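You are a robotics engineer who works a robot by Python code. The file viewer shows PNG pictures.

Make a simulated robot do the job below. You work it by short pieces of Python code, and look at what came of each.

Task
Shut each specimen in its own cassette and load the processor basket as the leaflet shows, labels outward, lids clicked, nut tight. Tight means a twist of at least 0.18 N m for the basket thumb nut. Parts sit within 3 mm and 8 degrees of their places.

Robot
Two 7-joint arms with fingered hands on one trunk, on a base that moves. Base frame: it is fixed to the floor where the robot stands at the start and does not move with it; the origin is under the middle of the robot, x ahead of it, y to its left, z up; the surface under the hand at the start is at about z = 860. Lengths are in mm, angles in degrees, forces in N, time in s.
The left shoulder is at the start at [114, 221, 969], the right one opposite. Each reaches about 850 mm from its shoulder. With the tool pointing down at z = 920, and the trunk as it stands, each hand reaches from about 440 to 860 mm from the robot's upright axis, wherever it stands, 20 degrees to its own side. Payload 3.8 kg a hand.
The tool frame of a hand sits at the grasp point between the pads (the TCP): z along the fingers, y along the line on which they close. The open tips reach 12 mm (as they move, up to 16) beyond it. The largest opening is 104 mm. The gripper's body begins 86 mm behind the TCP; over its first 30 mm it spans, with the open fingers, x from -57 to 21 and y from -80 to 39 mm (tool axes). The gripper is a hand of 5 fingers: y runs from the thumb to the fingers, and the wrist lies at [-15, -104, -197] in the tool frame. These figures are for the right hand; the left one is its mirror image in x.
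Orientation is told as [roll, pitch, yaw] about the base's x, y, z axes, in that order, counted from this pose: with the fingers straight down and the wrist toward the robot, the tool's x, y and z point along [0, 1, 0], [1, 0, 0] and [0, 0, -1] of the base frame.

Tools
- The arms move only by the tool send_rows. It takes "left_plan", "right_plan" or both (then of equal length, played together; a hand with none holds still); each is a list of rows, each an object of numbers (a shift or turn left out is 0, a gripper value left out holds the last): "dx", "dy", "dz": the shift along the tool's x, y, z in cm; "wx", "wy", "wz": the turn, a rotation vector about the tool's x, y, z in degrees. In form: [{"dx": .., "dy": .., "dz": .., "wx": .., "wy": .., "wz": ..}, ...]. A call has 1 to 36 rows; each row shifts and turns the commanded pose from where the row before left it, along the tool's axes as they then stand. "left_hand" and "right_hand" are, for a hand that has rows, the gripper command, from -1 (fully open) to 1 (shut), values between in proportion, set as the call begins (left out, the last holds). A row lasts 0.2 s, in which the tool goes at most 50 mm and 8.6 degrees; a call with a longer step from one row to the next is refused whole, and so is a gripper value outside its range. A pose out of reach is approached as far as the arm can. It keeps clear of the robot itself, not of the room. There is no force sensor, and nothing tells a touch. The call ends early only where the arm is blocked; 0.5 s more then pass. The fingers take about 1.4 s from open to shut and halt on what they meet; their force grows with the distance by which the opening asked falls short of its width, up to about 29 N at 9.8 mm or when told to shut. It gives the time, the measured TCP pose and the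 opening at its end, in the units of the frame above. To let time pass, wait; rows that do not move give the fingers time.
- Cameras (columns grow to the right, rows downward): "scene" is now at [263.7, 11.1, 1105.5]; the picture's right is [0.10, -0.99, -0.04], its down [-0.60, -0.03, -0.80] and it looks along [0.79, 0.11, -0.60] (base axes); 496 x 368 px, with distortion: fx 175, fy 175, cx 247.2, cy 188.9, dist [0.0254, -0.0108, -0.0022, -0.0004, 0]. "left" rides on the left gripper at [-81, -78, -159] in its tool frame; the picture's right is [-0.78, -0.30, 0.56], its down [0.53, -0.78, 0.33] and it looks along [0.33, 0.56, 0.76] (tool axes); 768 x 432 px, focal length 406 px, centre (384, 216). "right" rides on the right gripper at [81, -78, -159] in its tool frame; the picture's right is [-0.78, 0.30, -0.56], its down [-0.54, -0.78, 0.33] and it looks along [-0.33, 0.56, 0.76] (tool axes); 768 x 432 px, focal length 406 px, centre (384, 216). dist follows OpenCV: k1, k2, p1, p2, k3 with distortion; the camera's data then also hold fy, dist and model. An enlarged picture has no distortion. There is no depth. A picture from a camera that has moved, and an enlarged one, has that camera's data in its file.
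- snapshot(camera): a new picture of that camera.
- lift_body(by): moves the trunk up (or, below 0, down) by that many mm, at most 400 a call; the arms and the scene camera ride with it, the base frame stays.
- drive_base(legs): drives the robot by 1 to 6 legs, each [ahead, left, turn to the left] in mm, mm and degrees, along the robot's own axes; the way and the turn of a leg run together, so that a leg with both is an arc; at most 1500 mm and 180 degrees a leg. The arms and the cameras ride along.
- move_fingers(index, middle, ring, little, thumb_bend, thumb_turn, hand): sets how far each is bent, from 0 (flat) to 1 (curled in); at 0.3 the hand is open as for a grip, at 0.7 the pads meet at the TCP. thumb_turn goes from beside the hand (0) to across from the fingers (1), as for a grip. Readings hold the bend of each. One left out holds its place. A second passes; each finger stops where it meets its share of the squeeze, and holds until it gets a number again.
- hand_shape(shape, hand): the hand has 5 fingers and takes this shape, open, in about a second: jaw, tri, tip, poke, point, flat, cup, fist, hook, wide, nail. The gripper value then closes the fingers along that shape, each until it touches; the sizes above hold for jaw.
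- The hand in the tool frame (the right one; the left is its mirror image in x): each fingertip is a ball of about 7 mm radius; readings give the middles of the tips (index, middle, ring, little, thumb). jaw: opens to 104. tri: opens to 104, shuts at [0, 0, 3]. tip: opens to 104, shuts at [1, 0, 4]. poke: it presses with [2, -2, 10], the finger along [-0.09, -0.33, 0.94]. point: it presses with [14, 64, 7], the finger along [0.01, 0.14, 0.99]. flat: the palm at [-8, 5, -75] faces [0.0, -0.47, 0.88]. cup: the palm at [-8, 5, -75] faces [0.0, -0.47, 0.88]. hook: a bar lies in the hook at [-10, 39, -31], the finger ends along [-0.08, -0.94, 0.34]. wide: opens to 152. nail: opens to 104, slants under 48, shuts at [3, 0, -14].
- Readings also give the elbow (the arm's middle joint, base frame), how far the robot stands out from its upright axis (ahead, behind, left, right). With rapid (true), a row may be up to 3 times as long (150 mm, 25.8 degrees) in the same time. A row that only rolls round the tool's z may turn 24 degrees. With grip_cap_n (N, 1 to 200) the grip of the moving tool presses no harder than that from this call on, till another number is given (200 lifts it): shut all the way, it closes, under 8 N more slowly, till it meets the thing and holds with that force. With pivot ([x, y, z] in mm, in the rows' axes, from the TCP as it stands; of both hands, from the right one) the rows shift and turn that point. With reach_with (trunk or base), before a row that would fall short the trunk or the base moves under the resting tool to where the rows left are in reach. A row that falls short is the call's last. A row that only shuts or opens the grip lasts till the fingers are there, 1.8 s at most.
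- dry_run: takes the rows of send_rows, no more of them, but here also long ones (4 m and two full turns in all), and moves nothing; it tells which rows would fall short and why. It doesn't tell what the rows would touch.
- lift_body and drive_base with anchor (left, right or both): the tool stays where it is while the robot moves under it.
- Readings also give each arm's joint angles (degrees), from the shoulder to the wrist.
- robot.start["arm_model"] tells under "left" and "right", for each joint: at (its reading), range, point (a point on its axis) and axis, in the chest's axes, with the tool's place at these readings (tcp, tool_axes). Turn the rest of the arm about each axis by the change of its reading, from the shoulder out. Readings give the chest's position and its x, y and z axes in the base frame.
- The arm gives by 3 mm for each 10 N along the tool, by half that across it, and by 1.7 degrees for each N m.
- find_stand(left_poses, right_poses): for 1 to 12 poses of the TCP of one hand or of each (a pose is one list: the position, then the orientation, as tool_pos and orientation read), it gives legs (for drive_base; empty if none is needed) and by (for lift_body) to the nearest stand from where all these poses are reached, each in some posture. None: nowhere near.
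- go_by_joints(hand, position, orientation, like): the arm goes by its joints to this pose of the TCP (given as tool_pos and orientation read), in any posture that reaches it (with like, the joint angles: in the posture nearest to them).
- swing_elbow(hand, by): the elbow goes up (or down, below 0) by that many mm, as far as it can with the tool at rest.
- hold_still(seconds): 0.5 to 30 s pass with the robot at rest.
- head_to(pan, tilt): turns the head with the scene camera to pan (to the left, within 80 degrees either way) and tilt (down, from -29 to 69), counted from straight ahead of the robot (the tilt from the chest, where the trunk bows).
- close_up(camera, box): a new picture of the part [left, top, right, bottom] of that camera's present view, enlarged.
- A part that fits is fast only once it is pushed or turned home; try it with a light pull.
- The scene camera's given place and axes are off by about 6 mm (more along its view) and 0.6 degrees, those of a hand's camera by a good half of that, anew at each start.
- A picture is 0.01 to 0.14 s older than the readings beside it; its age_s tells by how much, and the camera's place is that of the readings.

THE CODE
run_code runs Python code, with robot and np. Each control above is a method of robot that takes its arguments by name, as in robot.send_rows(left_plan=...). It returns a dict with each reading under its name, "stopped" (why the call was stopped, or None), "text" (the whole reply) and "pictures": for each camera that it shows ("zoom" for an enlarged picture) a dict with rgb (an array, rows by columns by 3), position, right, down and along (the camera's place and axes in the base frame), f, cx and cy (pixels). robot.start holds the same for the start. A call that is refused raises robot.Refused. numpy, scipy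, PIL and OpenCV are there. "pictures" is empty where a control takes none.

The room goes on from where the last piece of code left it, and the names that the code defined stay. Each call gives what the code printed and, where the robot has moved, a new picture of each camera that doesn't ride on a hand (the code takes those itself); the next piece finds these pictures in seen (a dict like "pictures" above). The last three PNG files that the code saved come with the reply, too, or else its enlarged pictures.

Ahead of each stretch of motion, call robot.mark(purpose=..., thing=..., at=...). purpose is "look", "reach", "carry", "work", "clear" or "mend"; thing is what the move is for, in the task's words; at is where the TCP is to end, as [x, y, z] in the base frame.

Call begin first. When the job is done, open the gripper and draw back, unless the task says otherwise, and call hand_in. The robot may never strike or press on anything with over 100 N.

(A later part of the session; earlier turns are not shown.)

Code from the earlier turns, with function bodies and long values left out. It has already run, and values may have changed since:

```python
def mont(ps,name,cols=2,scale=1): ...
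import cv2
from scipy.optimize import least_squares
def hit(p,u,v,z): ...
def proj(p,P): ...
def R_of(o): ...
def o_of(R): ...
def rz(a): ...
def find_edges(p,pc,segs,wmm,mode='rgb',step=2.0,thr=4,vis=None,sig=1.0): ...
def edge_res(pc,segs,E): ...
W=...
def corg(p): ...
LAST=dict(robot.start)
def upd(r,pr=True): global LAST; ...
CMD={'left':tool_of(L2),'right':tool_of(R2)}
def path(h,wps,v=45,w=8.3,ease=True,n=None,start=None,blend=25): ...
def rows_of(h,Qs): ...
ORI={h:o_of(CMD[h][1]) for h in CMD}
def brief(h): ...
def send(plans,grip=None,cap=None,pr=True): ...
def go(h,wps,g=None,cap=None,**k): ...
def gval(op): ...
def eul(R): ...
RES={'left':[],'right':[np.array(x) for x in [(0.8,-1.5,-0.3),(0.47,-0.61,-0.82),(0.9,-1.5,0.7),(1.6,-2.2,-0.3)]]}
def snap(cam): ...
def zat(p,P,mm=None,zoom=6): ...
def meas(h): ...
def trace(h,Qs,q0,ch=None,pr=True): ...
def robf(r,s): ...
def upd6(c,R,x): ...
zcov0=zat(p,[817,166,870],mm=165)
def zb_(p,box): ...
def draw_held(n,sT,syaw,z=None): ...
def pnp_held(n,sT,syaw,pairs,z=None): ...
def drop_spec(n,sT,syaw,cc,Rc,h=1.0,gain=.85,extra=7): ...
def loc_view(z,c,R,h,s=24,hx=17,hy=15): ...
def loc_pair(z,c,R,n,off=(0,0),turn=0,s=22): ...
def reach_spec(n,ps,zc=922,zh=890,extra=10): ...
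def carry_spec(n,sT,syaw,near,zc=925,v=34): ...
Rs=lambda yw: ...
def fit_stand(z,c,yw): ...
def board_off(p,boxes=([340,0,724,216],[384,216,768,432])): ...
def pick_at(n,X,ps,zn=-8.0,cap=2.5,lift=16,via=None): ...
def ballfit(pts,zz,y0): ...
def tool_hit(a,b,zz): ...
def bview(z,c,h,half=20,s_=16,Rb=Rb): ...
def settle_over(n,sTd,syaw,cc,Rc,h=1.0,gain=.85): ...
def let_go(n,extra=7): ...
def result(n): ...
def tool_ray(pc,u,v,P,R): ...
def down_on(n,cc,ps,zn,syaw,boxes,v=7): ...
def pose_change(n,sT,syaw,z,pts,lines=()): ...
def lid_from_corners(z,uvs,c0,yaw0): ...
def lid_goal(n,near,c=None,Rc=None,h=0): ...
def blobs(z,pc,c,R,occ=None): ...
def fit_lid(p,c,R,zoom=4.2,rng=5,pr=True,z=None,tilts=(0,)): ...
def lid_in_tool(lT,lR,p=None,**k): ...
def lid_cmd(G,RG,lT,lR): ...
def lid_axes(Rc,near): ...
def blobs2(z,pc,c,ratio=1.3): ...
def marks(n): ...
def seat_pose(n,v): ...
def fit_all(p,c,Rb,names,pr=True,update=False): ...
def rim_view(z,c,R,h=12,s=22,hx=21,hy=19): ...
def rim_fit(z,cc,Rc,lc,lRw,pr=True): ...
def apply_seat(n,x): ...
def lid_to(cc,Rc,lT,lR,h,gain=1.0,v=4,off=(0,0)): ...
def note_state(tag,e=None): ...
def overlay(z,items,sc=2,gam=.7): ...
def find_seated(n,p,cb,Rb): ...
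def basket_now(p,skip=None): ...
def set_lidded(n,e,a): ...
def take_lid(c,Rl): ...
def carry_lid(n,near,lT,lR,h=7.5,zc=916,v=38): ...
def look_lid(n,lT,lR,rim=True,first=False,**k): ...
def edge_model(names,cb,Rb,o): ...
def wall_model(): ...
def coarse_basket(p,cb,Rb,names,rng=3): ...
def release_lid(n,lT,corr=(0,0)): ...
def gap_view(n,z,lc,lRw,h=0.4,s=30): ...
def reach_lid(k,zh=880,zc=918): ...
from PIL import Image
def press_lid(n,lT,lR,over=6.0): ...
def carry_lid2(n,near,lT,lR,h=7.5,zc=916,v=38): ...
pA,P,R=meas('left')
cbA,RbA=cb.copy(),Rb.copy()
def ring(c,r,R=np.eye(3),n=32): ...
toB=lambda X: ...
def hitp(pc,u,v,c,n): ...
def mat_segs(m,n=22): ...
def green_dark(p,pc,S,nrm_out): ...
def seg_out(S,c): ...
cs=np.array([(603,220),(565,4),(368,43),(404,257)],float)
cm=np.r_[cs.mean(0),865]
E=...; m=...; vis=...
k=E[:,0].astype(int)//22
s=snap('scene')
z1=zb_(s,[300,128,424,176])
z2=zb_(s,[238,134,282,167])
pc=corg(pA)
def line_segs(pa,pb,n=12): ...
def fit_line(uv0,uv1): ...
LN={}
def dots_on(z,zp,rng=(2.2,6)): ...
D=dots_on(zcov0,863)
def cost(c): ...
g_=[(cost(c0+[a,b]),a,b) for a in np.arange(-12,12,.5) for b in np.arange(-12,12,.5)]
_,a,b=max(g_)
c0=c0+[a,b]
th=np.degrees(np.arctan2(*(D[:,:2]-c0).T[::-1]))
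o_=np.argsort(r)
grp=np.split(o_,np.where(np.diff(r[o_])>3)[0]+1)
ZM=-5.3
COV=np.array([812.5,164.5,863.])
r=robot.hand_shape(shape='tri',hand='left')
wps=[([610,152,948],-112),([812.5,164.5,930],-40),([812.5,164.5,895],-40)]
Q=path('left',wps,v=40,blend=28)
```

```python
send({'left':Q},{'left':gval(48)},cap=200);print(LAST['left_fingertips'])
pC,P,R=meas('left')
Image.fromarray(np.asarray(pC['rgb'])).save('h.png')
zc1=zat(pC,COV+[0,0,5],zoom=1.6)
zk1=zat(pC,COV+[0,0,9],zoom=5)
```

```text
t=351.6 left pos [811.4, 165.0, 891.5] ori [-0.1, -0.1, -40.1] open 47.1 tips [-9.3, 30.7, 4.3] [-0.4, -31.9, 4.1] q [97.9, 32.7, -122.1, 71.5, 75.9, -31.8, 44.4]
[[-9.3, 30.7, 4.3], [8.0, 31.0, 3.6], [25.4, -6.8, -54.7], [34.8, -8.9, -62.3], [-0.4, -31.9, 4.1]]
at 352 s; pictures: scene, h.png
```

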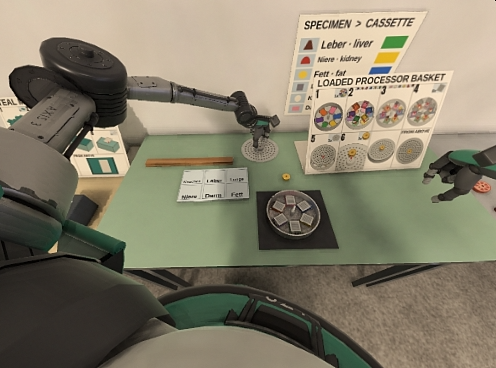

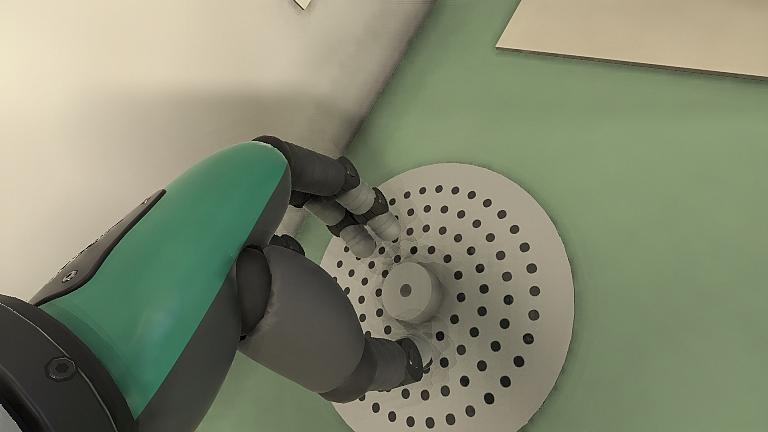

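```python
from scipy.spatial import cKDTree
RINGS=[(25.44,14),(37.31,22),(49.26,28),(61.23,36)];CS=1.0
def cov_dots(): return np.concatenate([ring([0,0,0],r*CS,n=n) for r,n in RINGS])
def dark_dots(z,pc,c,R):
    g=np.asarray(z['rgb']).astype(np.float32).mean(-1);s=pc['f']/((c-pc['position'])@pc['along']);ks=int(12*s)|1
    bg=cv2.morphologyEx(cv2.GaussianBlur(g,(0,0),1),cv2.MORPH_CLOSE,cv2.getStructuringElement(cv2.MORPH_ELLIPSE,(int(8*s)|1,)*2))
    M=(g<.68*bg).astype(np.uint8);k,lab,st,ce=cv2.connectedComponentsWithStats(M);out=[];n=R[:,2]
    for i in range(1,k):
        if st[i,4]<12 or st[i,0]==0 or st[i,1]==0 or st[i,0]+st[i,2]>=g.shape[1] or st[i,1]+st[i,3]>=g.shape[0]: continue
        u,v=ce[i];X=hitp(pc,u,v,c,n);a=np.linalg.norm(np.cross(hitp(pc,u+1,v,c,n)-X,hitp(pc,u,v+1,c,n)-X))*st[i,4];d=2*np.sqrt(a/np.pi)
        if 4.3<d<5.4 and st[i,4]>.66*st[i,2]*st[i,3]: out.append((u,v,d))
    return np.array(out)
def fit_cover(p,c,R,rng=5,yr=6,zoom=1.6,pr=True,z=None,zr=(0,)):
    z=zat(p,c,zoom=zoom) if z is None else z;pc=corg(z);B=dark_dots(z,pc,c,R);T=cKDTree(B[:,:2]);Dm=cov_dots();s=pc['f']/((c-pc['position'])@pc['along']);cand=[]
    for yw in np.arange(-yr,yr+.1,1.):
        R1=R@rz(yw)
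        for dz in zr:
          for dx in np.arange(-rng,rng+.1,1):
            for dy in np.arange(-rng,rng+.1,1):
                d,_=T.query(proj(pc,(Dm+[dx,dy,dz])@R1.T+c));cand.append((np.exp(-(d/s/1.5)**2).sum(),dx,dy,dz,yw))
    _,dx,dy,dz,yw=max(cand);R1=R@rz(yw);c1=c+R1@[dx,dy,dz]
    for tol in (3,2,1,.5):
        d,j=T.query(proj(pc,Dm@R1.T+c1));k=np.where(d<tol*s)[0]
        f=lambda x:np.r_[robf((proj(pc,Dm[k]@upd6(c1,R1,x)[1].T+upd6(c1,R1,x)[0])-B[j[k],:2]).ravel(),.5 if tol<1.5 else 4),x/100]
        so=least_squares(f,np.zeros(6));c1,R1=upd6(c1,R1,so.x)
    if pr: print('cover dots',len(k),'of',len(B),'rms px',round(float(np.std(so.fun[:-6])),2),'at',np.round(c1,2),np.round(eul(R1),2))
    fit_cover.z=z;fit_cover.k=k;fit_cover.uv=B[j[k],:2];return c1,R1
res=np.mean(RES['left'][-2:],0);print('res',RES['left'][-2:])
c,Rc=fit_cover(pC,COV-res,rz(-6.3),z=zc1,zr=(-2,0,2))
print('true',c+res)
pc=corg(zc1);Dm=cov_dots()[fit_cover.k];X=np.array([Rc.T@(hitp(pc,u,v,c,Rc[:,2])-c) for u,v in fit_cover.uv])
for r_,n_ in RINGS:
    k=np.abs(np.linalg.norm(Dm,axis=1)-r_)<1;print(r_,np.round(np.linalg.norm(X[k],axis=1).mean(),2),k.sum())
Image.fromarray(overlay(zc1,[(ring(c,79,Rc,72),(0,255,255)),(ring(c-[0,0,2],79,Rc,72),(255,0,0)),(cov_dots()@Rc.T+c,(255,255,0))],2)).save('a.png')
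Image.fromarray(overlay(zk1,[(ring(c,15,Rc,36),(0,255,255)),(ring(c+Rc@[0,0,14],15,Rc,36),(255,0,0)),(ring(c+Rc@[0,0,14],3.3,Rc,12),(255,255,0))],2)).save('g.png')
```

```text
res [array([-2.  ,  0.16, -2.16]), array([-1.1,  0.5, -3.5])]
cover dots 71 of 71 rms px 0.15 at [813.74 163.45 866.39] [ 0.14 -0.01 -6.27]
true [812.19 163.78 863.56]
25.44 25.4 12
37.31 37.33 16
49.26 49.26 18
61.23 61.23 25
at 352 s; pictures: a.png, g.png
```

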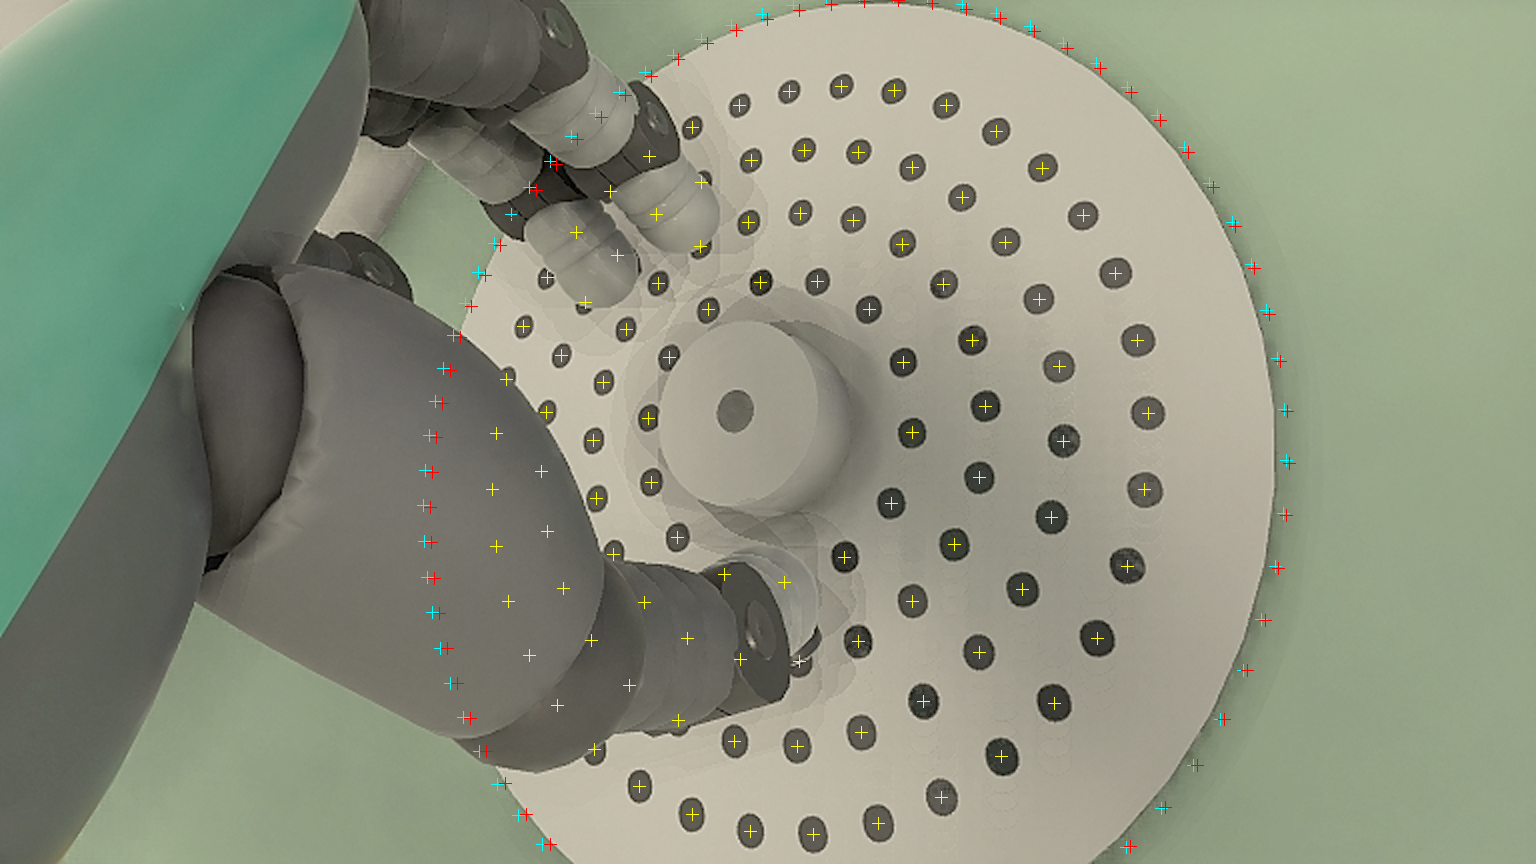

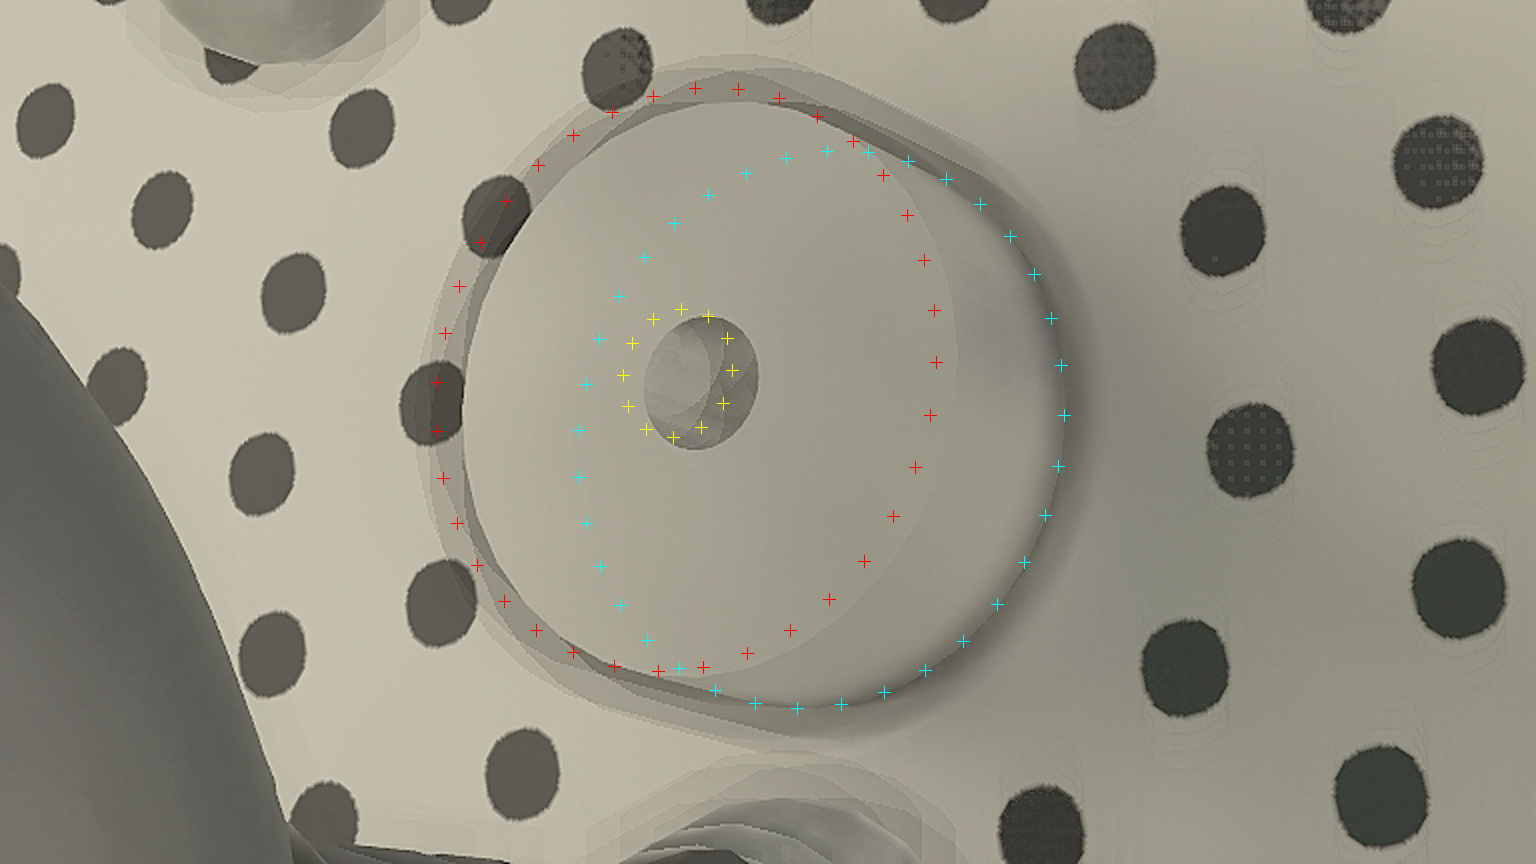

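```python
KT=np.array([-0.6,0.5,13.2])
Pt=c-R_of([0,0,-40])@KT
go('left',[(Pt,-40)],v=9,g=gval(40))
pC,P,R=meas('left')
c,Rc=fit_cover(pC,c,Rc,rng=3,yr=1,zr=(-2,0,2));print('cover in tool',R.T@(c-P),'res',RES['left'][-2:]);print(LAST['left_fingertips'])
Image.fromarray(np.asarray(zat(pC,c+[0,0,8],zoom=3)['rgb']).astype(np.uint8)).resize((1536,864),Image.LANCZOS).save('h.png')
```

```text
!! off by 4.063586442714058
t=352.4 left pos [812.3, 164.5, 875.8] ori [-0.1, -0.1, -40.1] open 37.7 tips [-8.6, 26.4, 3.5] [0.2, -23.8, 1.5] q [95.9, 32.0, -122.0, 69.9, 74.7, -30.5, 45.0]
cover dots 57 of 57 rms px 0.15 at [814.63 162.99 866.69] [ 0.13  0.05 -6.26]
cover in tool [-0.38  1.47 12.9 ] res [array([-2.31,  0.28, -1.34]), array([-1.44,  0.27, -3.79])]
[[-8.6, 26.4, 3.5], [9.1, 26.1, 3.4], [24.2, -6.9, -56.0], [34.8, -8.9, -62.3], [0.2, -23.8, 1.5]]
at 352 s; pictures: scene, h.png
```

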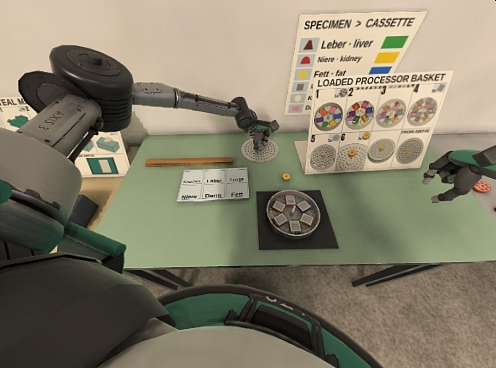

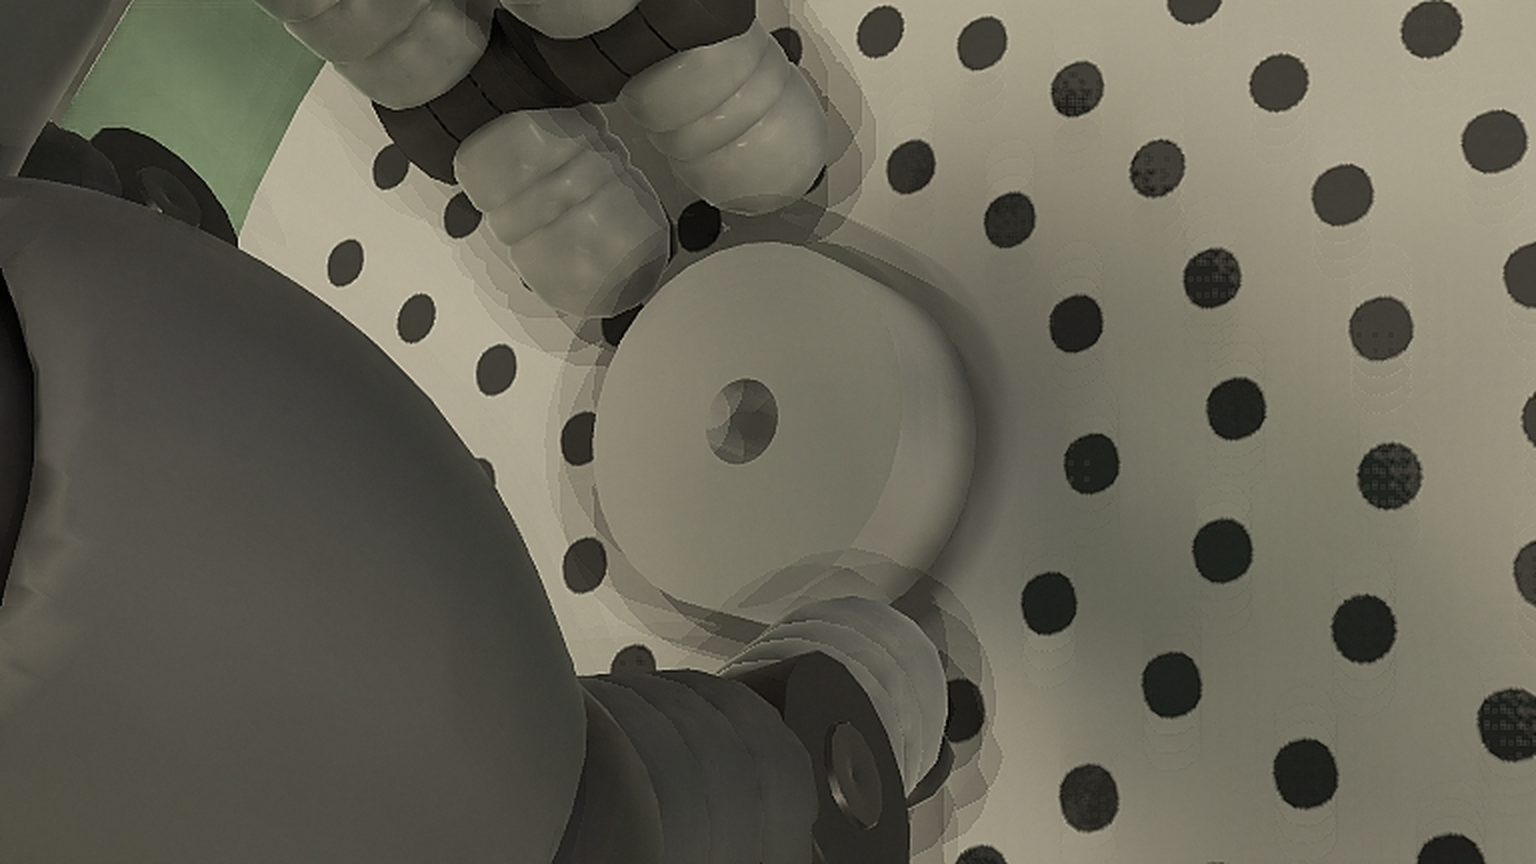

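```python
P,R=CMD['left'];q=np.r_[P+R@[0,.6,1.3],ORI['left']]
send({'left':[q]*4},{'left':1},cap=20);print(LAST['left_fingertips'])
pC,P,R=meas('left')
c,Rc=fit_cover(pC,c,Rc,rng=3,yr=2,zr=(-2,0,2));cT,cR=R.T@(c-P),R.T@Rc;print('cover in tool',cT,'res',RES['left'][-2:])
Image.fromarray(np.asarray(zat(pC,c+[0,0,8],zoom=3)['rgb']).astype(np.uint8)).resize((1536,864),Image.LANCZOS).save('a.png')
```

```text
t=354.3 left pos [813.2, 164.7, 876.6] ori [-0.1, -0.1, -40.1] open 20.3 tips [-8.6, 16.0, 3.9] [0.0, -18.6, 2.7] q [95.7, 31.9, -121.9, 69.6, 74.9, -30.4, 44.7]
[[-8.6, 16.0, 3.9], [8.7, 18.0, 3.3], [24.0, -7.0, -63.0], [35.5, -8.0, -69.0], [0.0, -18.6, 2.7]]
cover dots 59 of 59 rms px 0.14 at [814.34 163.25 865.81] [ 0.15  0.11 -6.16]
cover in tool [-0.37  0.49 12.47] res [array([-2.7 ,  1.13, -2.37]), array([-1.  ,  0.85, -1.69])]
at 354 s; pictures: scene, a.png
```

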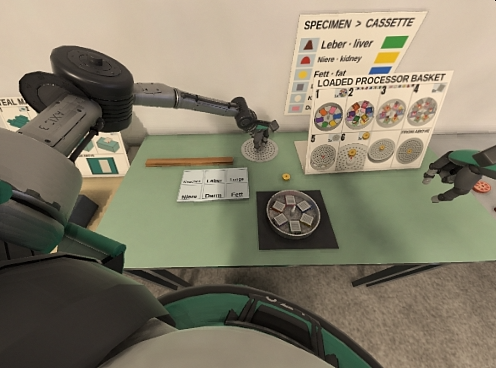

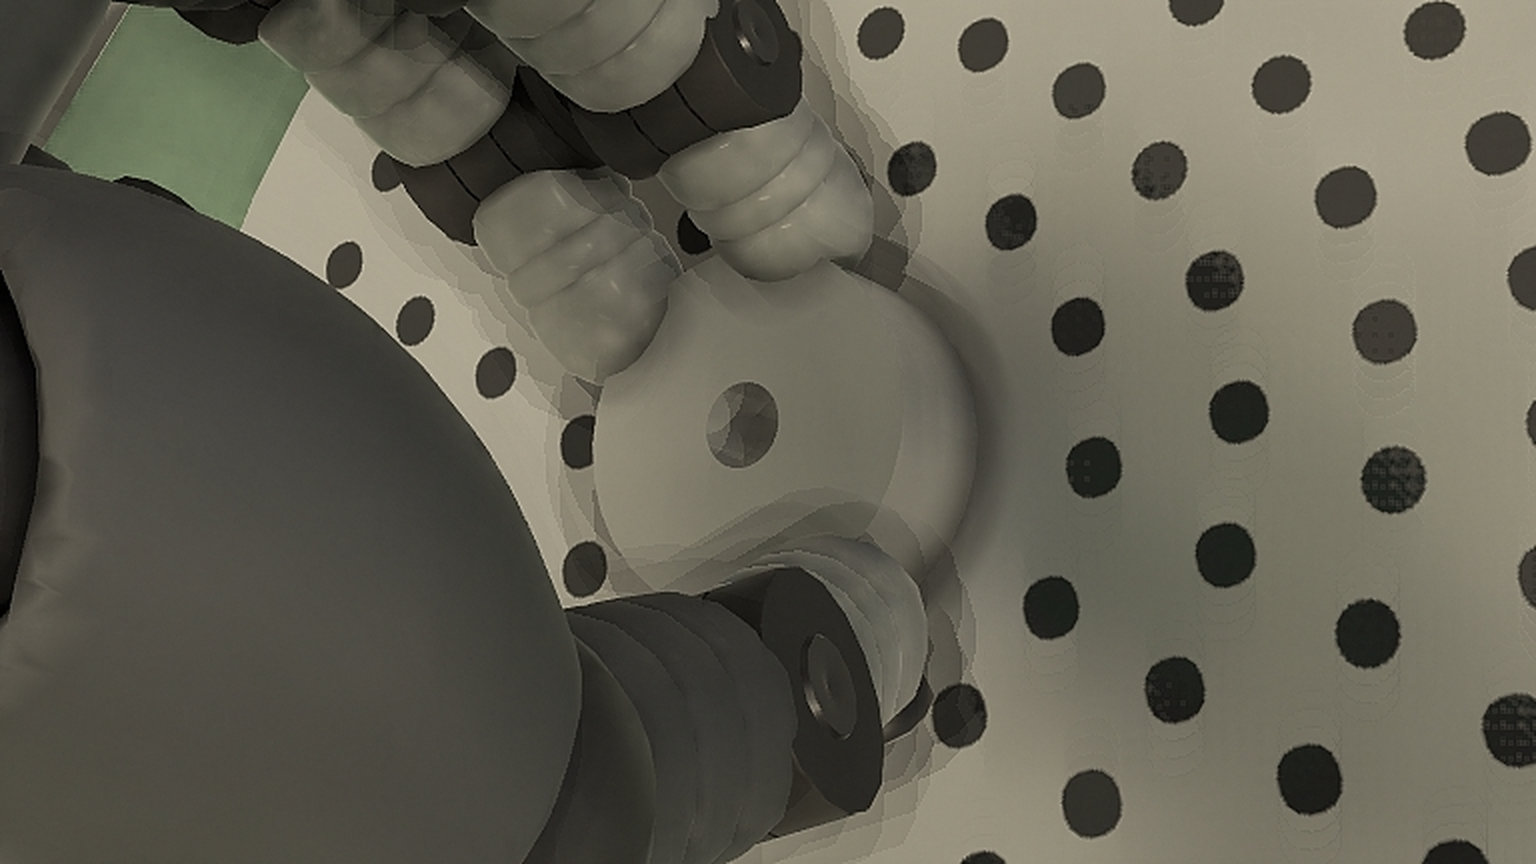

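```python
robot.mark(purpose='carry',thing='perforated cover',at=[489,136,906])
P,R=CMD['left'];o=ORI['left'].copy()
send({'left':[np.r_[P+[0,0,5],o],np.r_[P+[0,0,12],o]]});print(LAST['left_fingertips'])
pC,P,R=meas('left')
c,Rc=fit_cover(pC,P+R@cT,R@cR,rng=3,yr=2,zr=(-8,-6,-4,-2,0,2));cT,cR=R.T@(c-P),R.T@Rc;print('cover in tool',cT,'res',RES['left'][-2:])
Image.fromarray(np.asarray(zat(pC,c+[0,0,8],zoom=3)['rgb']).astype(np.uint8)).resize((1536,864),Image.LANCZOS).save('g.png')
```

```text
t=355.1 left pos [814.0, 163.9, 889.8] ori [-0.1, -0.1, -40.1] open 20.0 tips [-8.6, 16.0, 3.9] [1.4, -18.1, 2.2] q [97.1, 32.8, -121.2, 70.8, 75.7, -31.8, 43.7]
[[-8.6, 16.0, 3.9], [8.7, 18.0, 3.3], [25.4, -4.8, -66.1], [37.1, -4.7, -69.4], [1.4, -18.1, 2.2]]
cover dots 59 of 59 rms px 0.13 at [814.76 163.93 877.77] [ 2.05 -0.25 -7.04]
cover in tool [ 0.42  0.37 12.52] res [array([-1.51,  0.73,  1.28]), array([-0.2 ,  0.05, -0.49])]
at 355 s; pictures: scene, g.png
```

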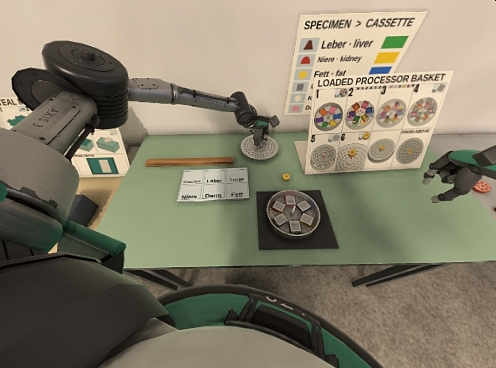

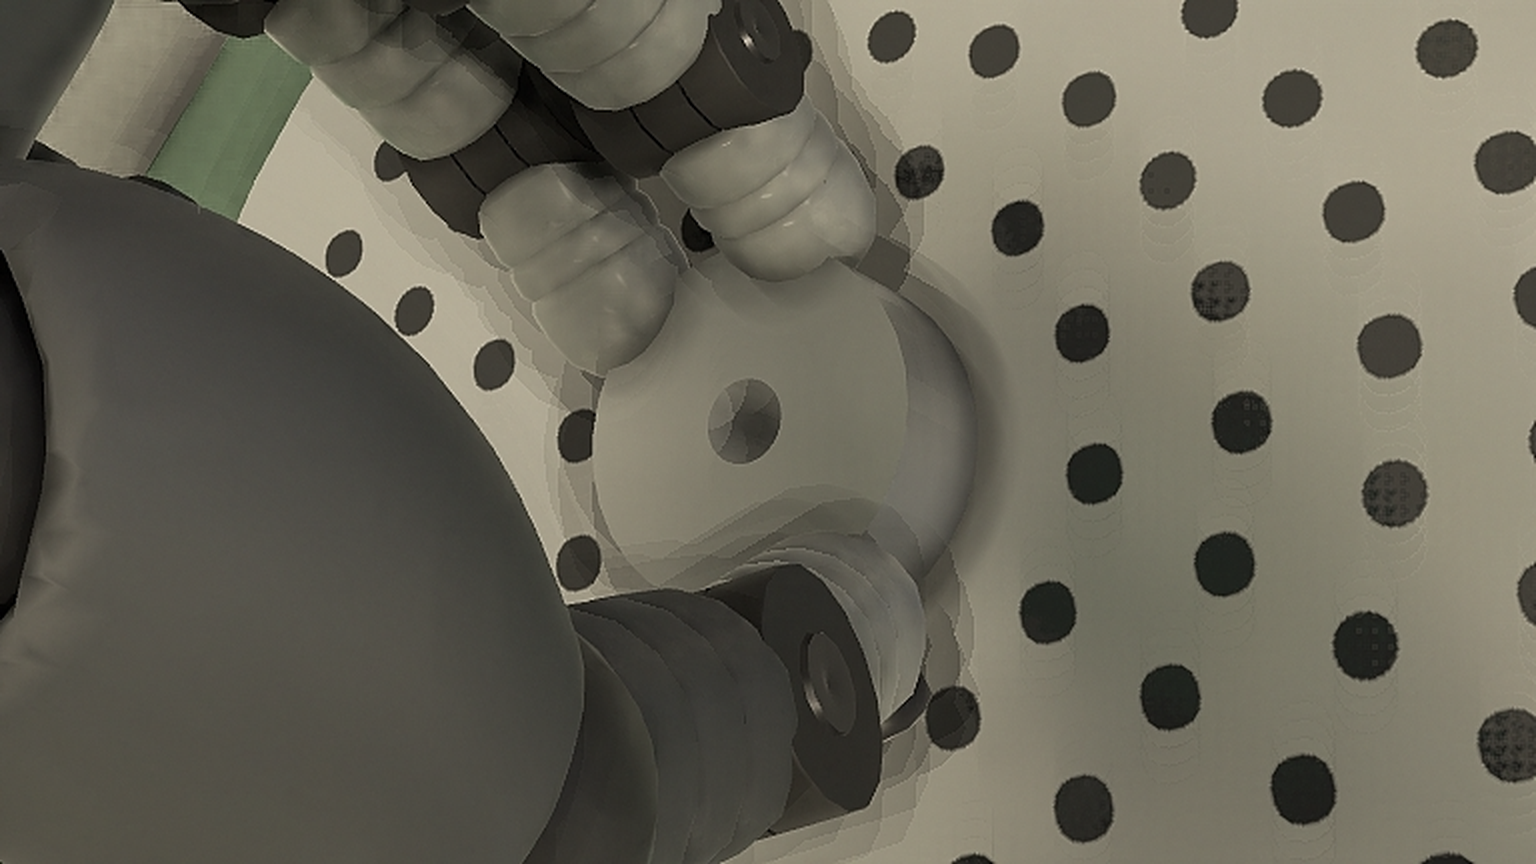

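```python
def cov_cmd(G,Rg,cT,cR,near):
    Rt=Rg@cR.T;o=o_of(Rt);o[2]+=360*round((near-o[2])/360);return G-Rt@cT,o
B0=W['basket'][:3].copy();print(B0,W['basket'][3])
G=B0+[0,0.3,48+7+3];Pt,o=cov_cmd(G,rz(W['basket'][3]),cT,cR,-44);print(Pt,o)
Q=path('left',[([770,165,925],(o+ORI['left'])/2),([660,155,946],o),([Pt[0]+25,Pt[1]+2,945],o),(Pt,o)],v=32,blend=25)
print(robot.dry_run(left_plan=rows_of('left',Q))['text'].split('\n')[0])
send({'left':Q});print(LAST['left_fingertips'])
pC,P,R=meas('left')
c,Rc=fit_cover(pC,P+R@cT,R@cR,rng=3,yr=2,zr=(-2,0,2));cT,cR=R.T@(c-P),R.T@Rc;print('cover in tool',cT,'res',RES['left'][-2:])
Image.fromarray(np.asarray(pC['rgb'])).resize((1536,864),Image.LANCZOS).save('h.png')
```

```text
[488.73 136.28 869.12] -10.2
[488.31 136.95 939.63] [ -1.85  -0.91 -43.15]
every row is in reach
t=357.9 left pos [488.7, 137.6, 938.8] ori [-1.8, -1.0, -43.3] open 20.1 tips [-8.6, 16.0, 3.9] [0.1, -18.6, 2.6] q [103.5, 29.9, -117.1, 127.8, 41.7, -67.4, 101.3]
[[-8.6, 16.0, 3.9], [8.7, 18.0, 3.3], [25.8, -4.2, -65.5], [37.1, -4.7, -69.4], [0.1, -18.6, 2.6]]
cover dots 59 of 59 rms px 0.14 at [488.56 136.51 926.89] [-0.09  0.35 -9.93]
cover in tool [ 0.26  0.28 12.74] res [array([ 0.86, -0.57, -1.27]), array([ 0.39,  0.65, -0.83])]
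at 358 s; pictures: scene, h.png
```

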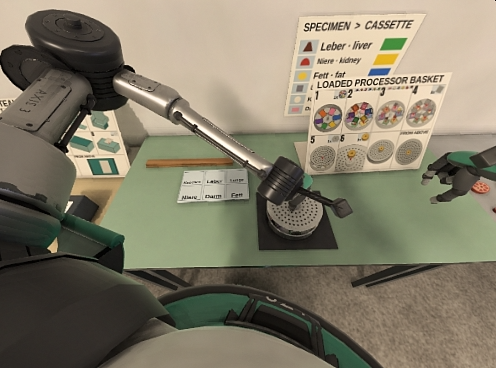

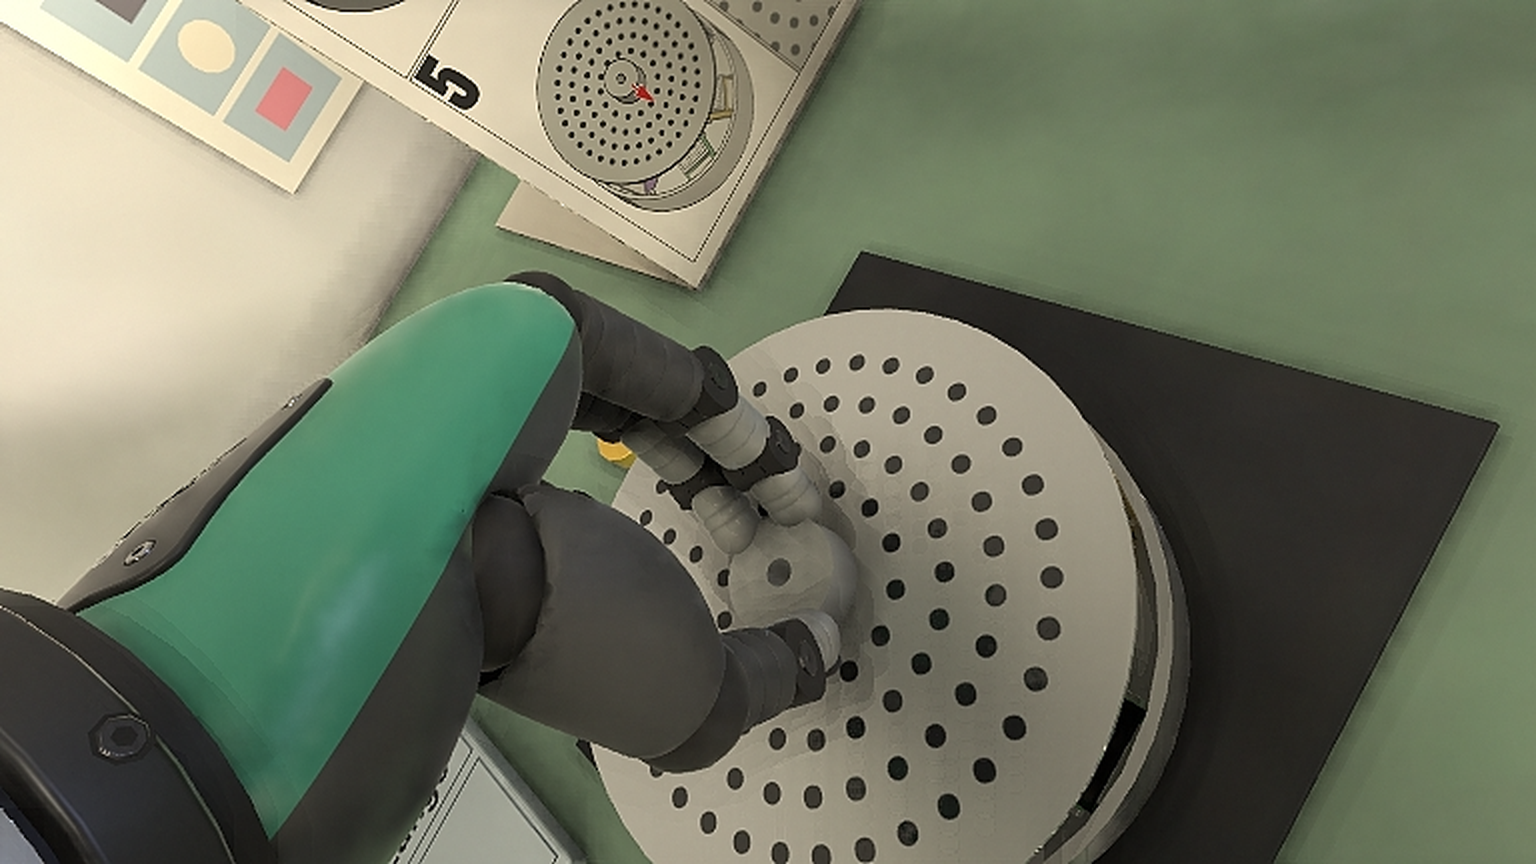

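```python
MAT=np.array([*(rz(0.9)@[-4.895,-3.015,0])[:2],0.9,99.95,110.1])
def basket_by_mat(p,cb,Rb,pr=True,zooms=True):
    S0=mat_segs(MAT,n=44);views=[p]
    if zooms:
        for i in (0,44,88,132):
            X=S0[i,0]@Rb.T+cb;u=proj(corg(p),X)
            if 0<u[0]<768 and 0<u[1]<432 and (X-p['position'])@p['along']>0: views.append(zat(p,X,zoom=3))
    for w in (4,2,1):
        Es=[]
        for v in views:
            pc=corg(v);S=S0@Rb.T+cb;vis=green_dark(v,pc,S,seg_out(S,cb)*.4);E=find_edges(v,pc,S,w,'rgb',step=2.2,thr=6,vis=vis)
            if len(E): Es.append((pc,E))
        def f(x,raw=False):
            c1,R1=upd6(cb,Rb,x);r=np.concatenate([edge_res(pc,S0@R1.T+c1,E) for pc,E in Es])
            return r if raw else np.r_[robf(r,.1 if w<3 else 1)/.15,x/[5,5,3,.5,.5,2]]
        so=least_squares(f,np.zeros(6));r=f(so.x,True);cb,Rb=upd6(cb,Rb,so.x)
    sd=np.sqrt(np.diag(np.linalg.inv(so.jac.T@so.jac)));k=np.concatenate([E[:,0] for _,E in Es]).astype(int)//44
    if pr: print('basket by mat',np.round(cb,2),np.round(eul(Rb),2),'sd',np.round(sd,2),'sides',[int((k==i).sum()) for i in range(4)],'med',round(float(np.median(np.abs(r))),3))
    return cb,Rb
cb,Rb=basket_by_mat(pC,B0-np.mean(RES['left'][-2:],0),rz(-10.2))
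STUD=np.array([0.0,0.3,47.7])
def cov_err(c,Rc,cb,Rb):
    u=Rb.T@(c+Rc@[0,0,-3]-cb)-STUD;a=eul(Rb.T@Rc);print('COVER underside from stud tip',np.round(u,2),'angles',np.round(a,2));return u,a
u,a=cov_err(c,Rc,cb,Rb)
zw=zat(pC,cb+Rb@[-75,-20,15],zoom=2)
Image.fromarray(overlay(zw,[(ring(cb+Rb@[0,0,22],77.5,Rb,72),(0,255,255)),(ring(cb+Rb@[0,0,22],74.5,Rb,72),(255,255,0)),(ring(cb+Rb@[0,0,-5.3],77.5,Rb,72),(255,0,0))],2,gam=.55)).save('a.png')
```

```text
basket by mat [487.31 134.87 869.28] [ -0.3    0.38 -10.18] sd [0.05 0.09 0.15 0.06 0.09 0.03] sides [7, 59, 186, 24] med 0.058
COVER underside from stud tip [0.56 1.25 6.92] angles [ 0.2  -0.03  0.25]
at 358 s; pictures: a.png
```

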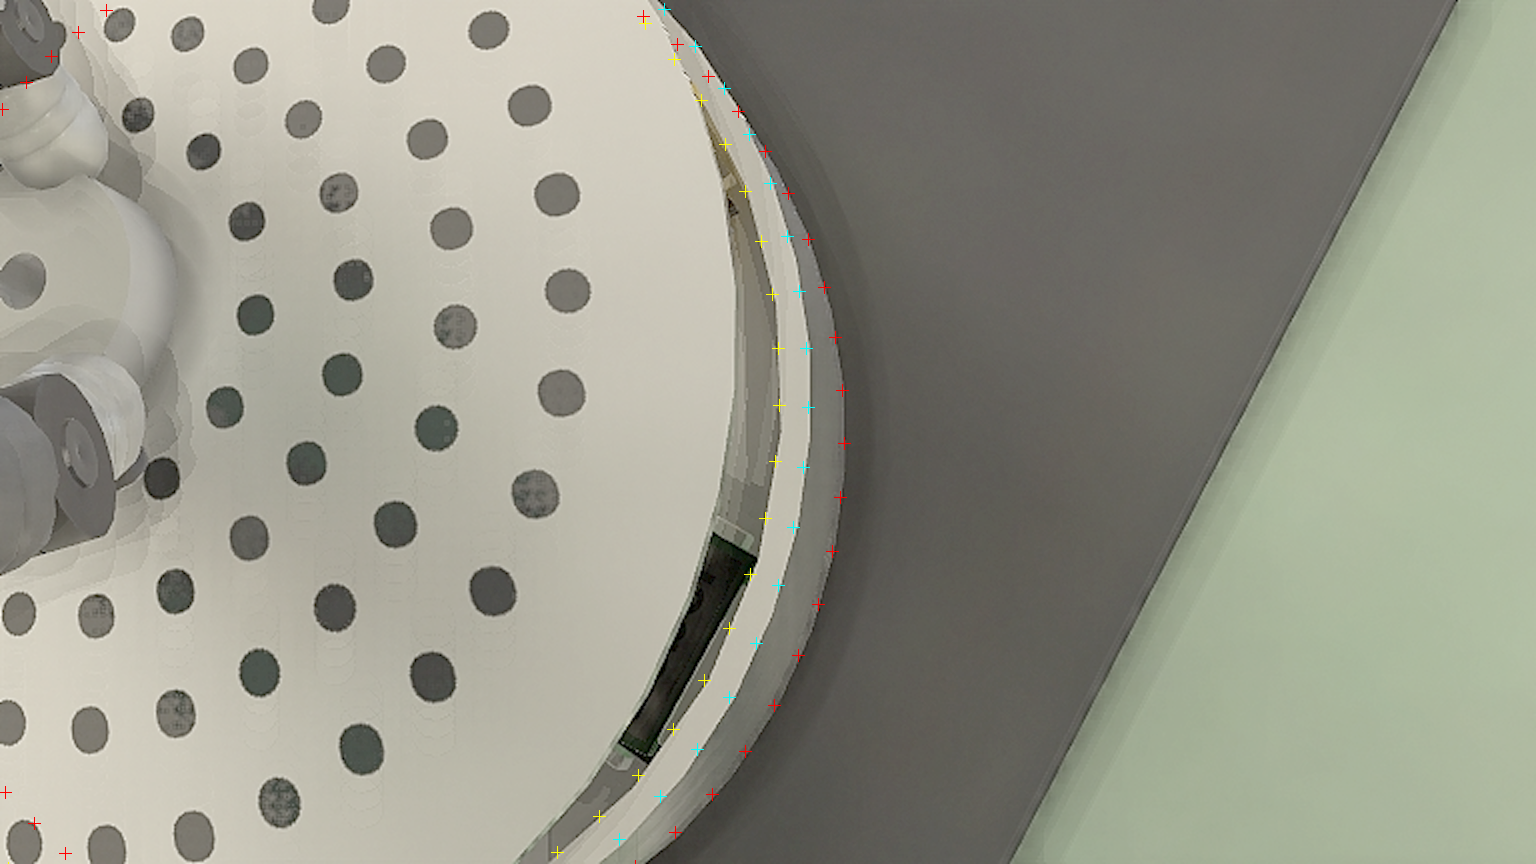

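```python
def cov_to(h,cb,Rb,cT,cR,gain=.8,v=4):
    P,R=CMD['left'];G=cb+Rb@(STUD+[0,0,h+3]);Pt,o=cov_cmd(G,Rb,cT,cR,ORI['left'][2]);Pt[:2]=P[:2]+(Pt[:2]-P[:2])*gain
    print('move',np.round(Pt-P,2),np.round(o,2));go('left',[(Pt,o)],v=v)
def look_cov(cT,cR,cb,Rb):
    p,P,R=meas('left');c,Rc=fit_cover(p,P+R@cT,R@cR,rng=2,yr=2,zr=(-2,0,2));cT,cR=R.T@(c-P),R.T@Rc;print('cover in tool',np.round(cT,2))
    cb,Rb=basket_by_mat(p,cb,Rb);u,a=cov_err(c,Rc,cb,Rb);look_cov.p=p;return cT,cR,cb,Rb,u,a
cov_to(1.6,cb,Rb,cT,cR)
cT,cR,cb,Rb,u,a=look_cov(cT,cR,cb,Rb)
```

```text
move [-0.64 -0.88 -5.31] [ -2.04  -1.   -43.4 ]
t=358.6 left pos [487.9, 136.1, 932.6] ori [-2.0, -1.2, -43.4] open 20.1 tips [-8.6, 16.0, 3.9] [0.1, -18.6, 2.6] q [102.5, 29.8, -117.5, 127.7, 40.2, -67.2, 102.0]
cover dots 58 of 58 rms px 0.14 at [487.96 135.51 921.65] [ -0.52   0.33 -10.16]
cover in tool [ 0.24  0.38 12.68]
basket by mat [488.57 134.19 869.78] [ -0.16   0.29 -10.38] sd [0.05 0.09 0.12 0.05 0.09 0.03] sides [23, 58, 187, 32] med 0.064
COVER underside from stud tip [-1.11  0.72  1.16] angles [-0.36  0.04  0.22]
at 359 s; pictures: scene, 1464_zoom.png, 1465_zoom.png, 1466_zoom.png
```

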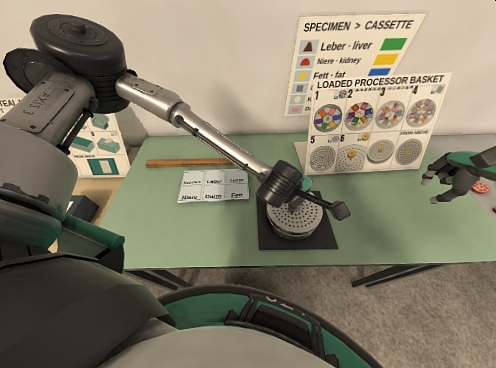

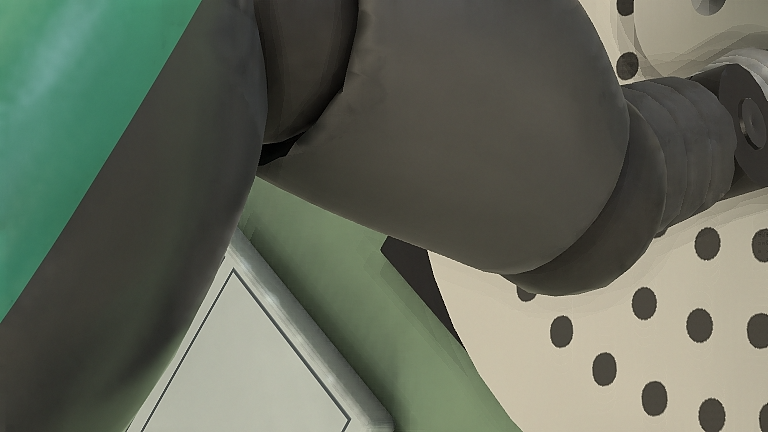

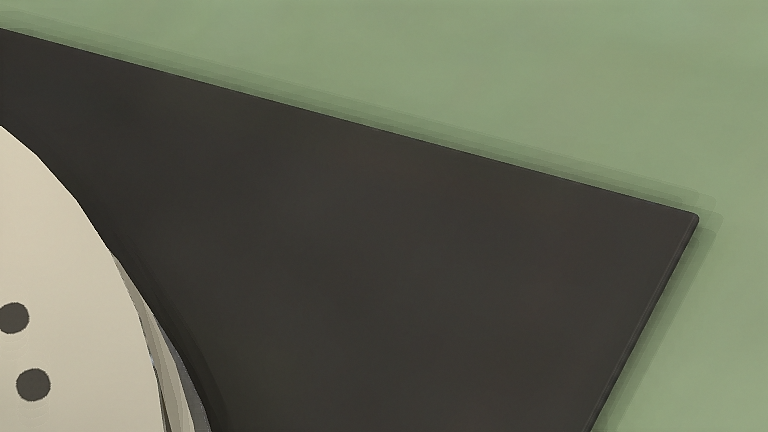

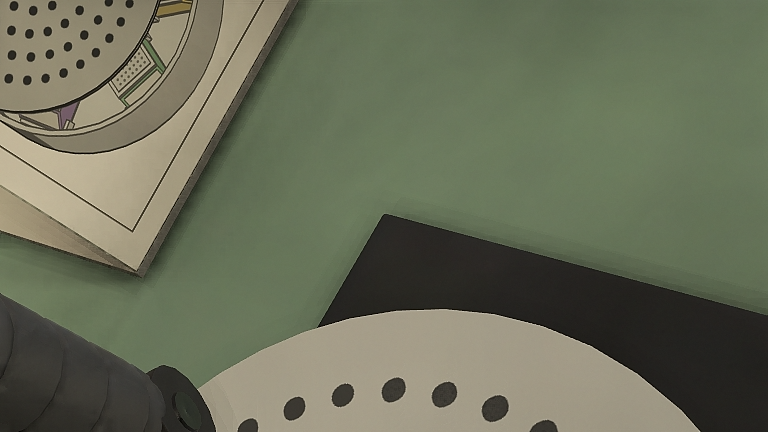

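```python
P,R=CMD['left'];o=ORI['left'].copy();d=Rb@np.r_[-u[:2]*.7,0]
send({'left':[np.r_[P+d+[0,0,-.4],o],np.r_[P+d+[0,0,-2.4],o],np.r_[P+d+[0,0,-4.8],o]]})
cT,cR,cb,Rb,u,a=look_cov(cT,cR,cb,Rb)
Image.fromarray(np.asarray(look_cov.p['rgb'])).save('g.png')
```

```text
t=359.4 left pos [489.3, 134.7, 927.5] ori [-2.2, -1.1, -43.3] open 19.8 tips [-8.6, 16.0, 3.9] [0.1, -18.6, 2.6] q [101.8, 29.5, -117.7, 126.9, 39.7, -66.8, 102.0]
cover dots 59 of 59 rms px 0.14 at [488.53 135.   916.77] [ -0.23   0.55 -10.01]
cover in tool [ 0.26  0.22 12.75]
basket by mat [488.02 134.92 869.57] [ -0.06   0.2  -10.38] sd [0.04 0.08 0.1  0.05 0.08 0.03] sides [39, 58, 184, 32] med 0.06
COVER underside from stud tip [ 0.31 -0.19 -3.5 ] angles [-0.17  0.35  0.36]
at 359 s; pictures: scene, g.png
```

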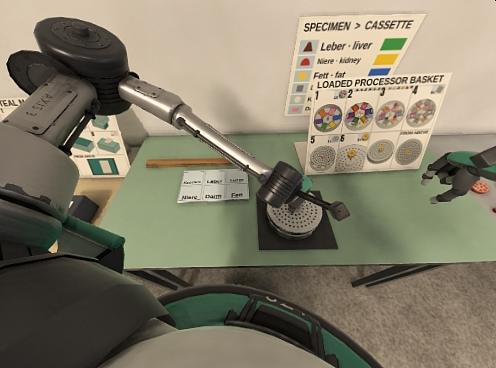

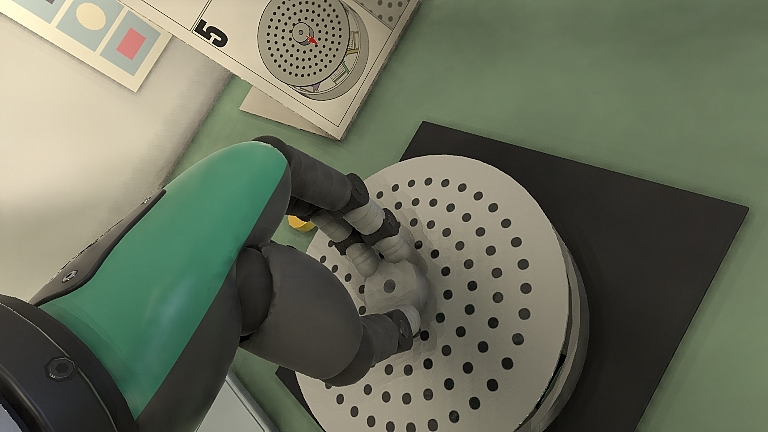

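```python
P,R=CMD['left'];o=ORI['left'].copy();o[1]-=.3;o[2]-=.3
go('left',[(P+Rb@[-.15,.1,-22.2-.6],o)],v=6)
cT,cR,cb,Rb,u,a=look_cov(cT,cR,cb,Rb)
P,R=CMD['left'];c=P+R@cT
mont([look_cov.p,zat(look_cov.p,c+[0,0,14],zoom=4)],'h.png',1,1.5)
```

```text
t=360.7 left pos [488.0, 137.0, 906.2] ori [-2.2, -1.4, -43.7] open 19.8 tips [-8.6, 16.0, 3.9] [-1.3, -17.6, 2.6] q [99.7, 28.7, -120.0, 125.7, 35.7, -65.6, 103.6]
cover dots 59 of 59 rms px 0.17 at [488.42 134.84 894.28] [ 0.07 -0.05 -9.61]
cover in tool [ 0.12  0.43 12.45]
basket by mat [489.02 133.76 868.86] [ -0.12  -0.01 -10.11] sd [0.04 0.08 0.07 0.05 0.06 0.02] sides [50, 57, 180, 56] med 0.067
COVER underside from stud tip [ -0.77   0.61 -25.28] angles [ 0.19 -0.04  0.5 ]
at 361 s; pictures: scene, h.png
```

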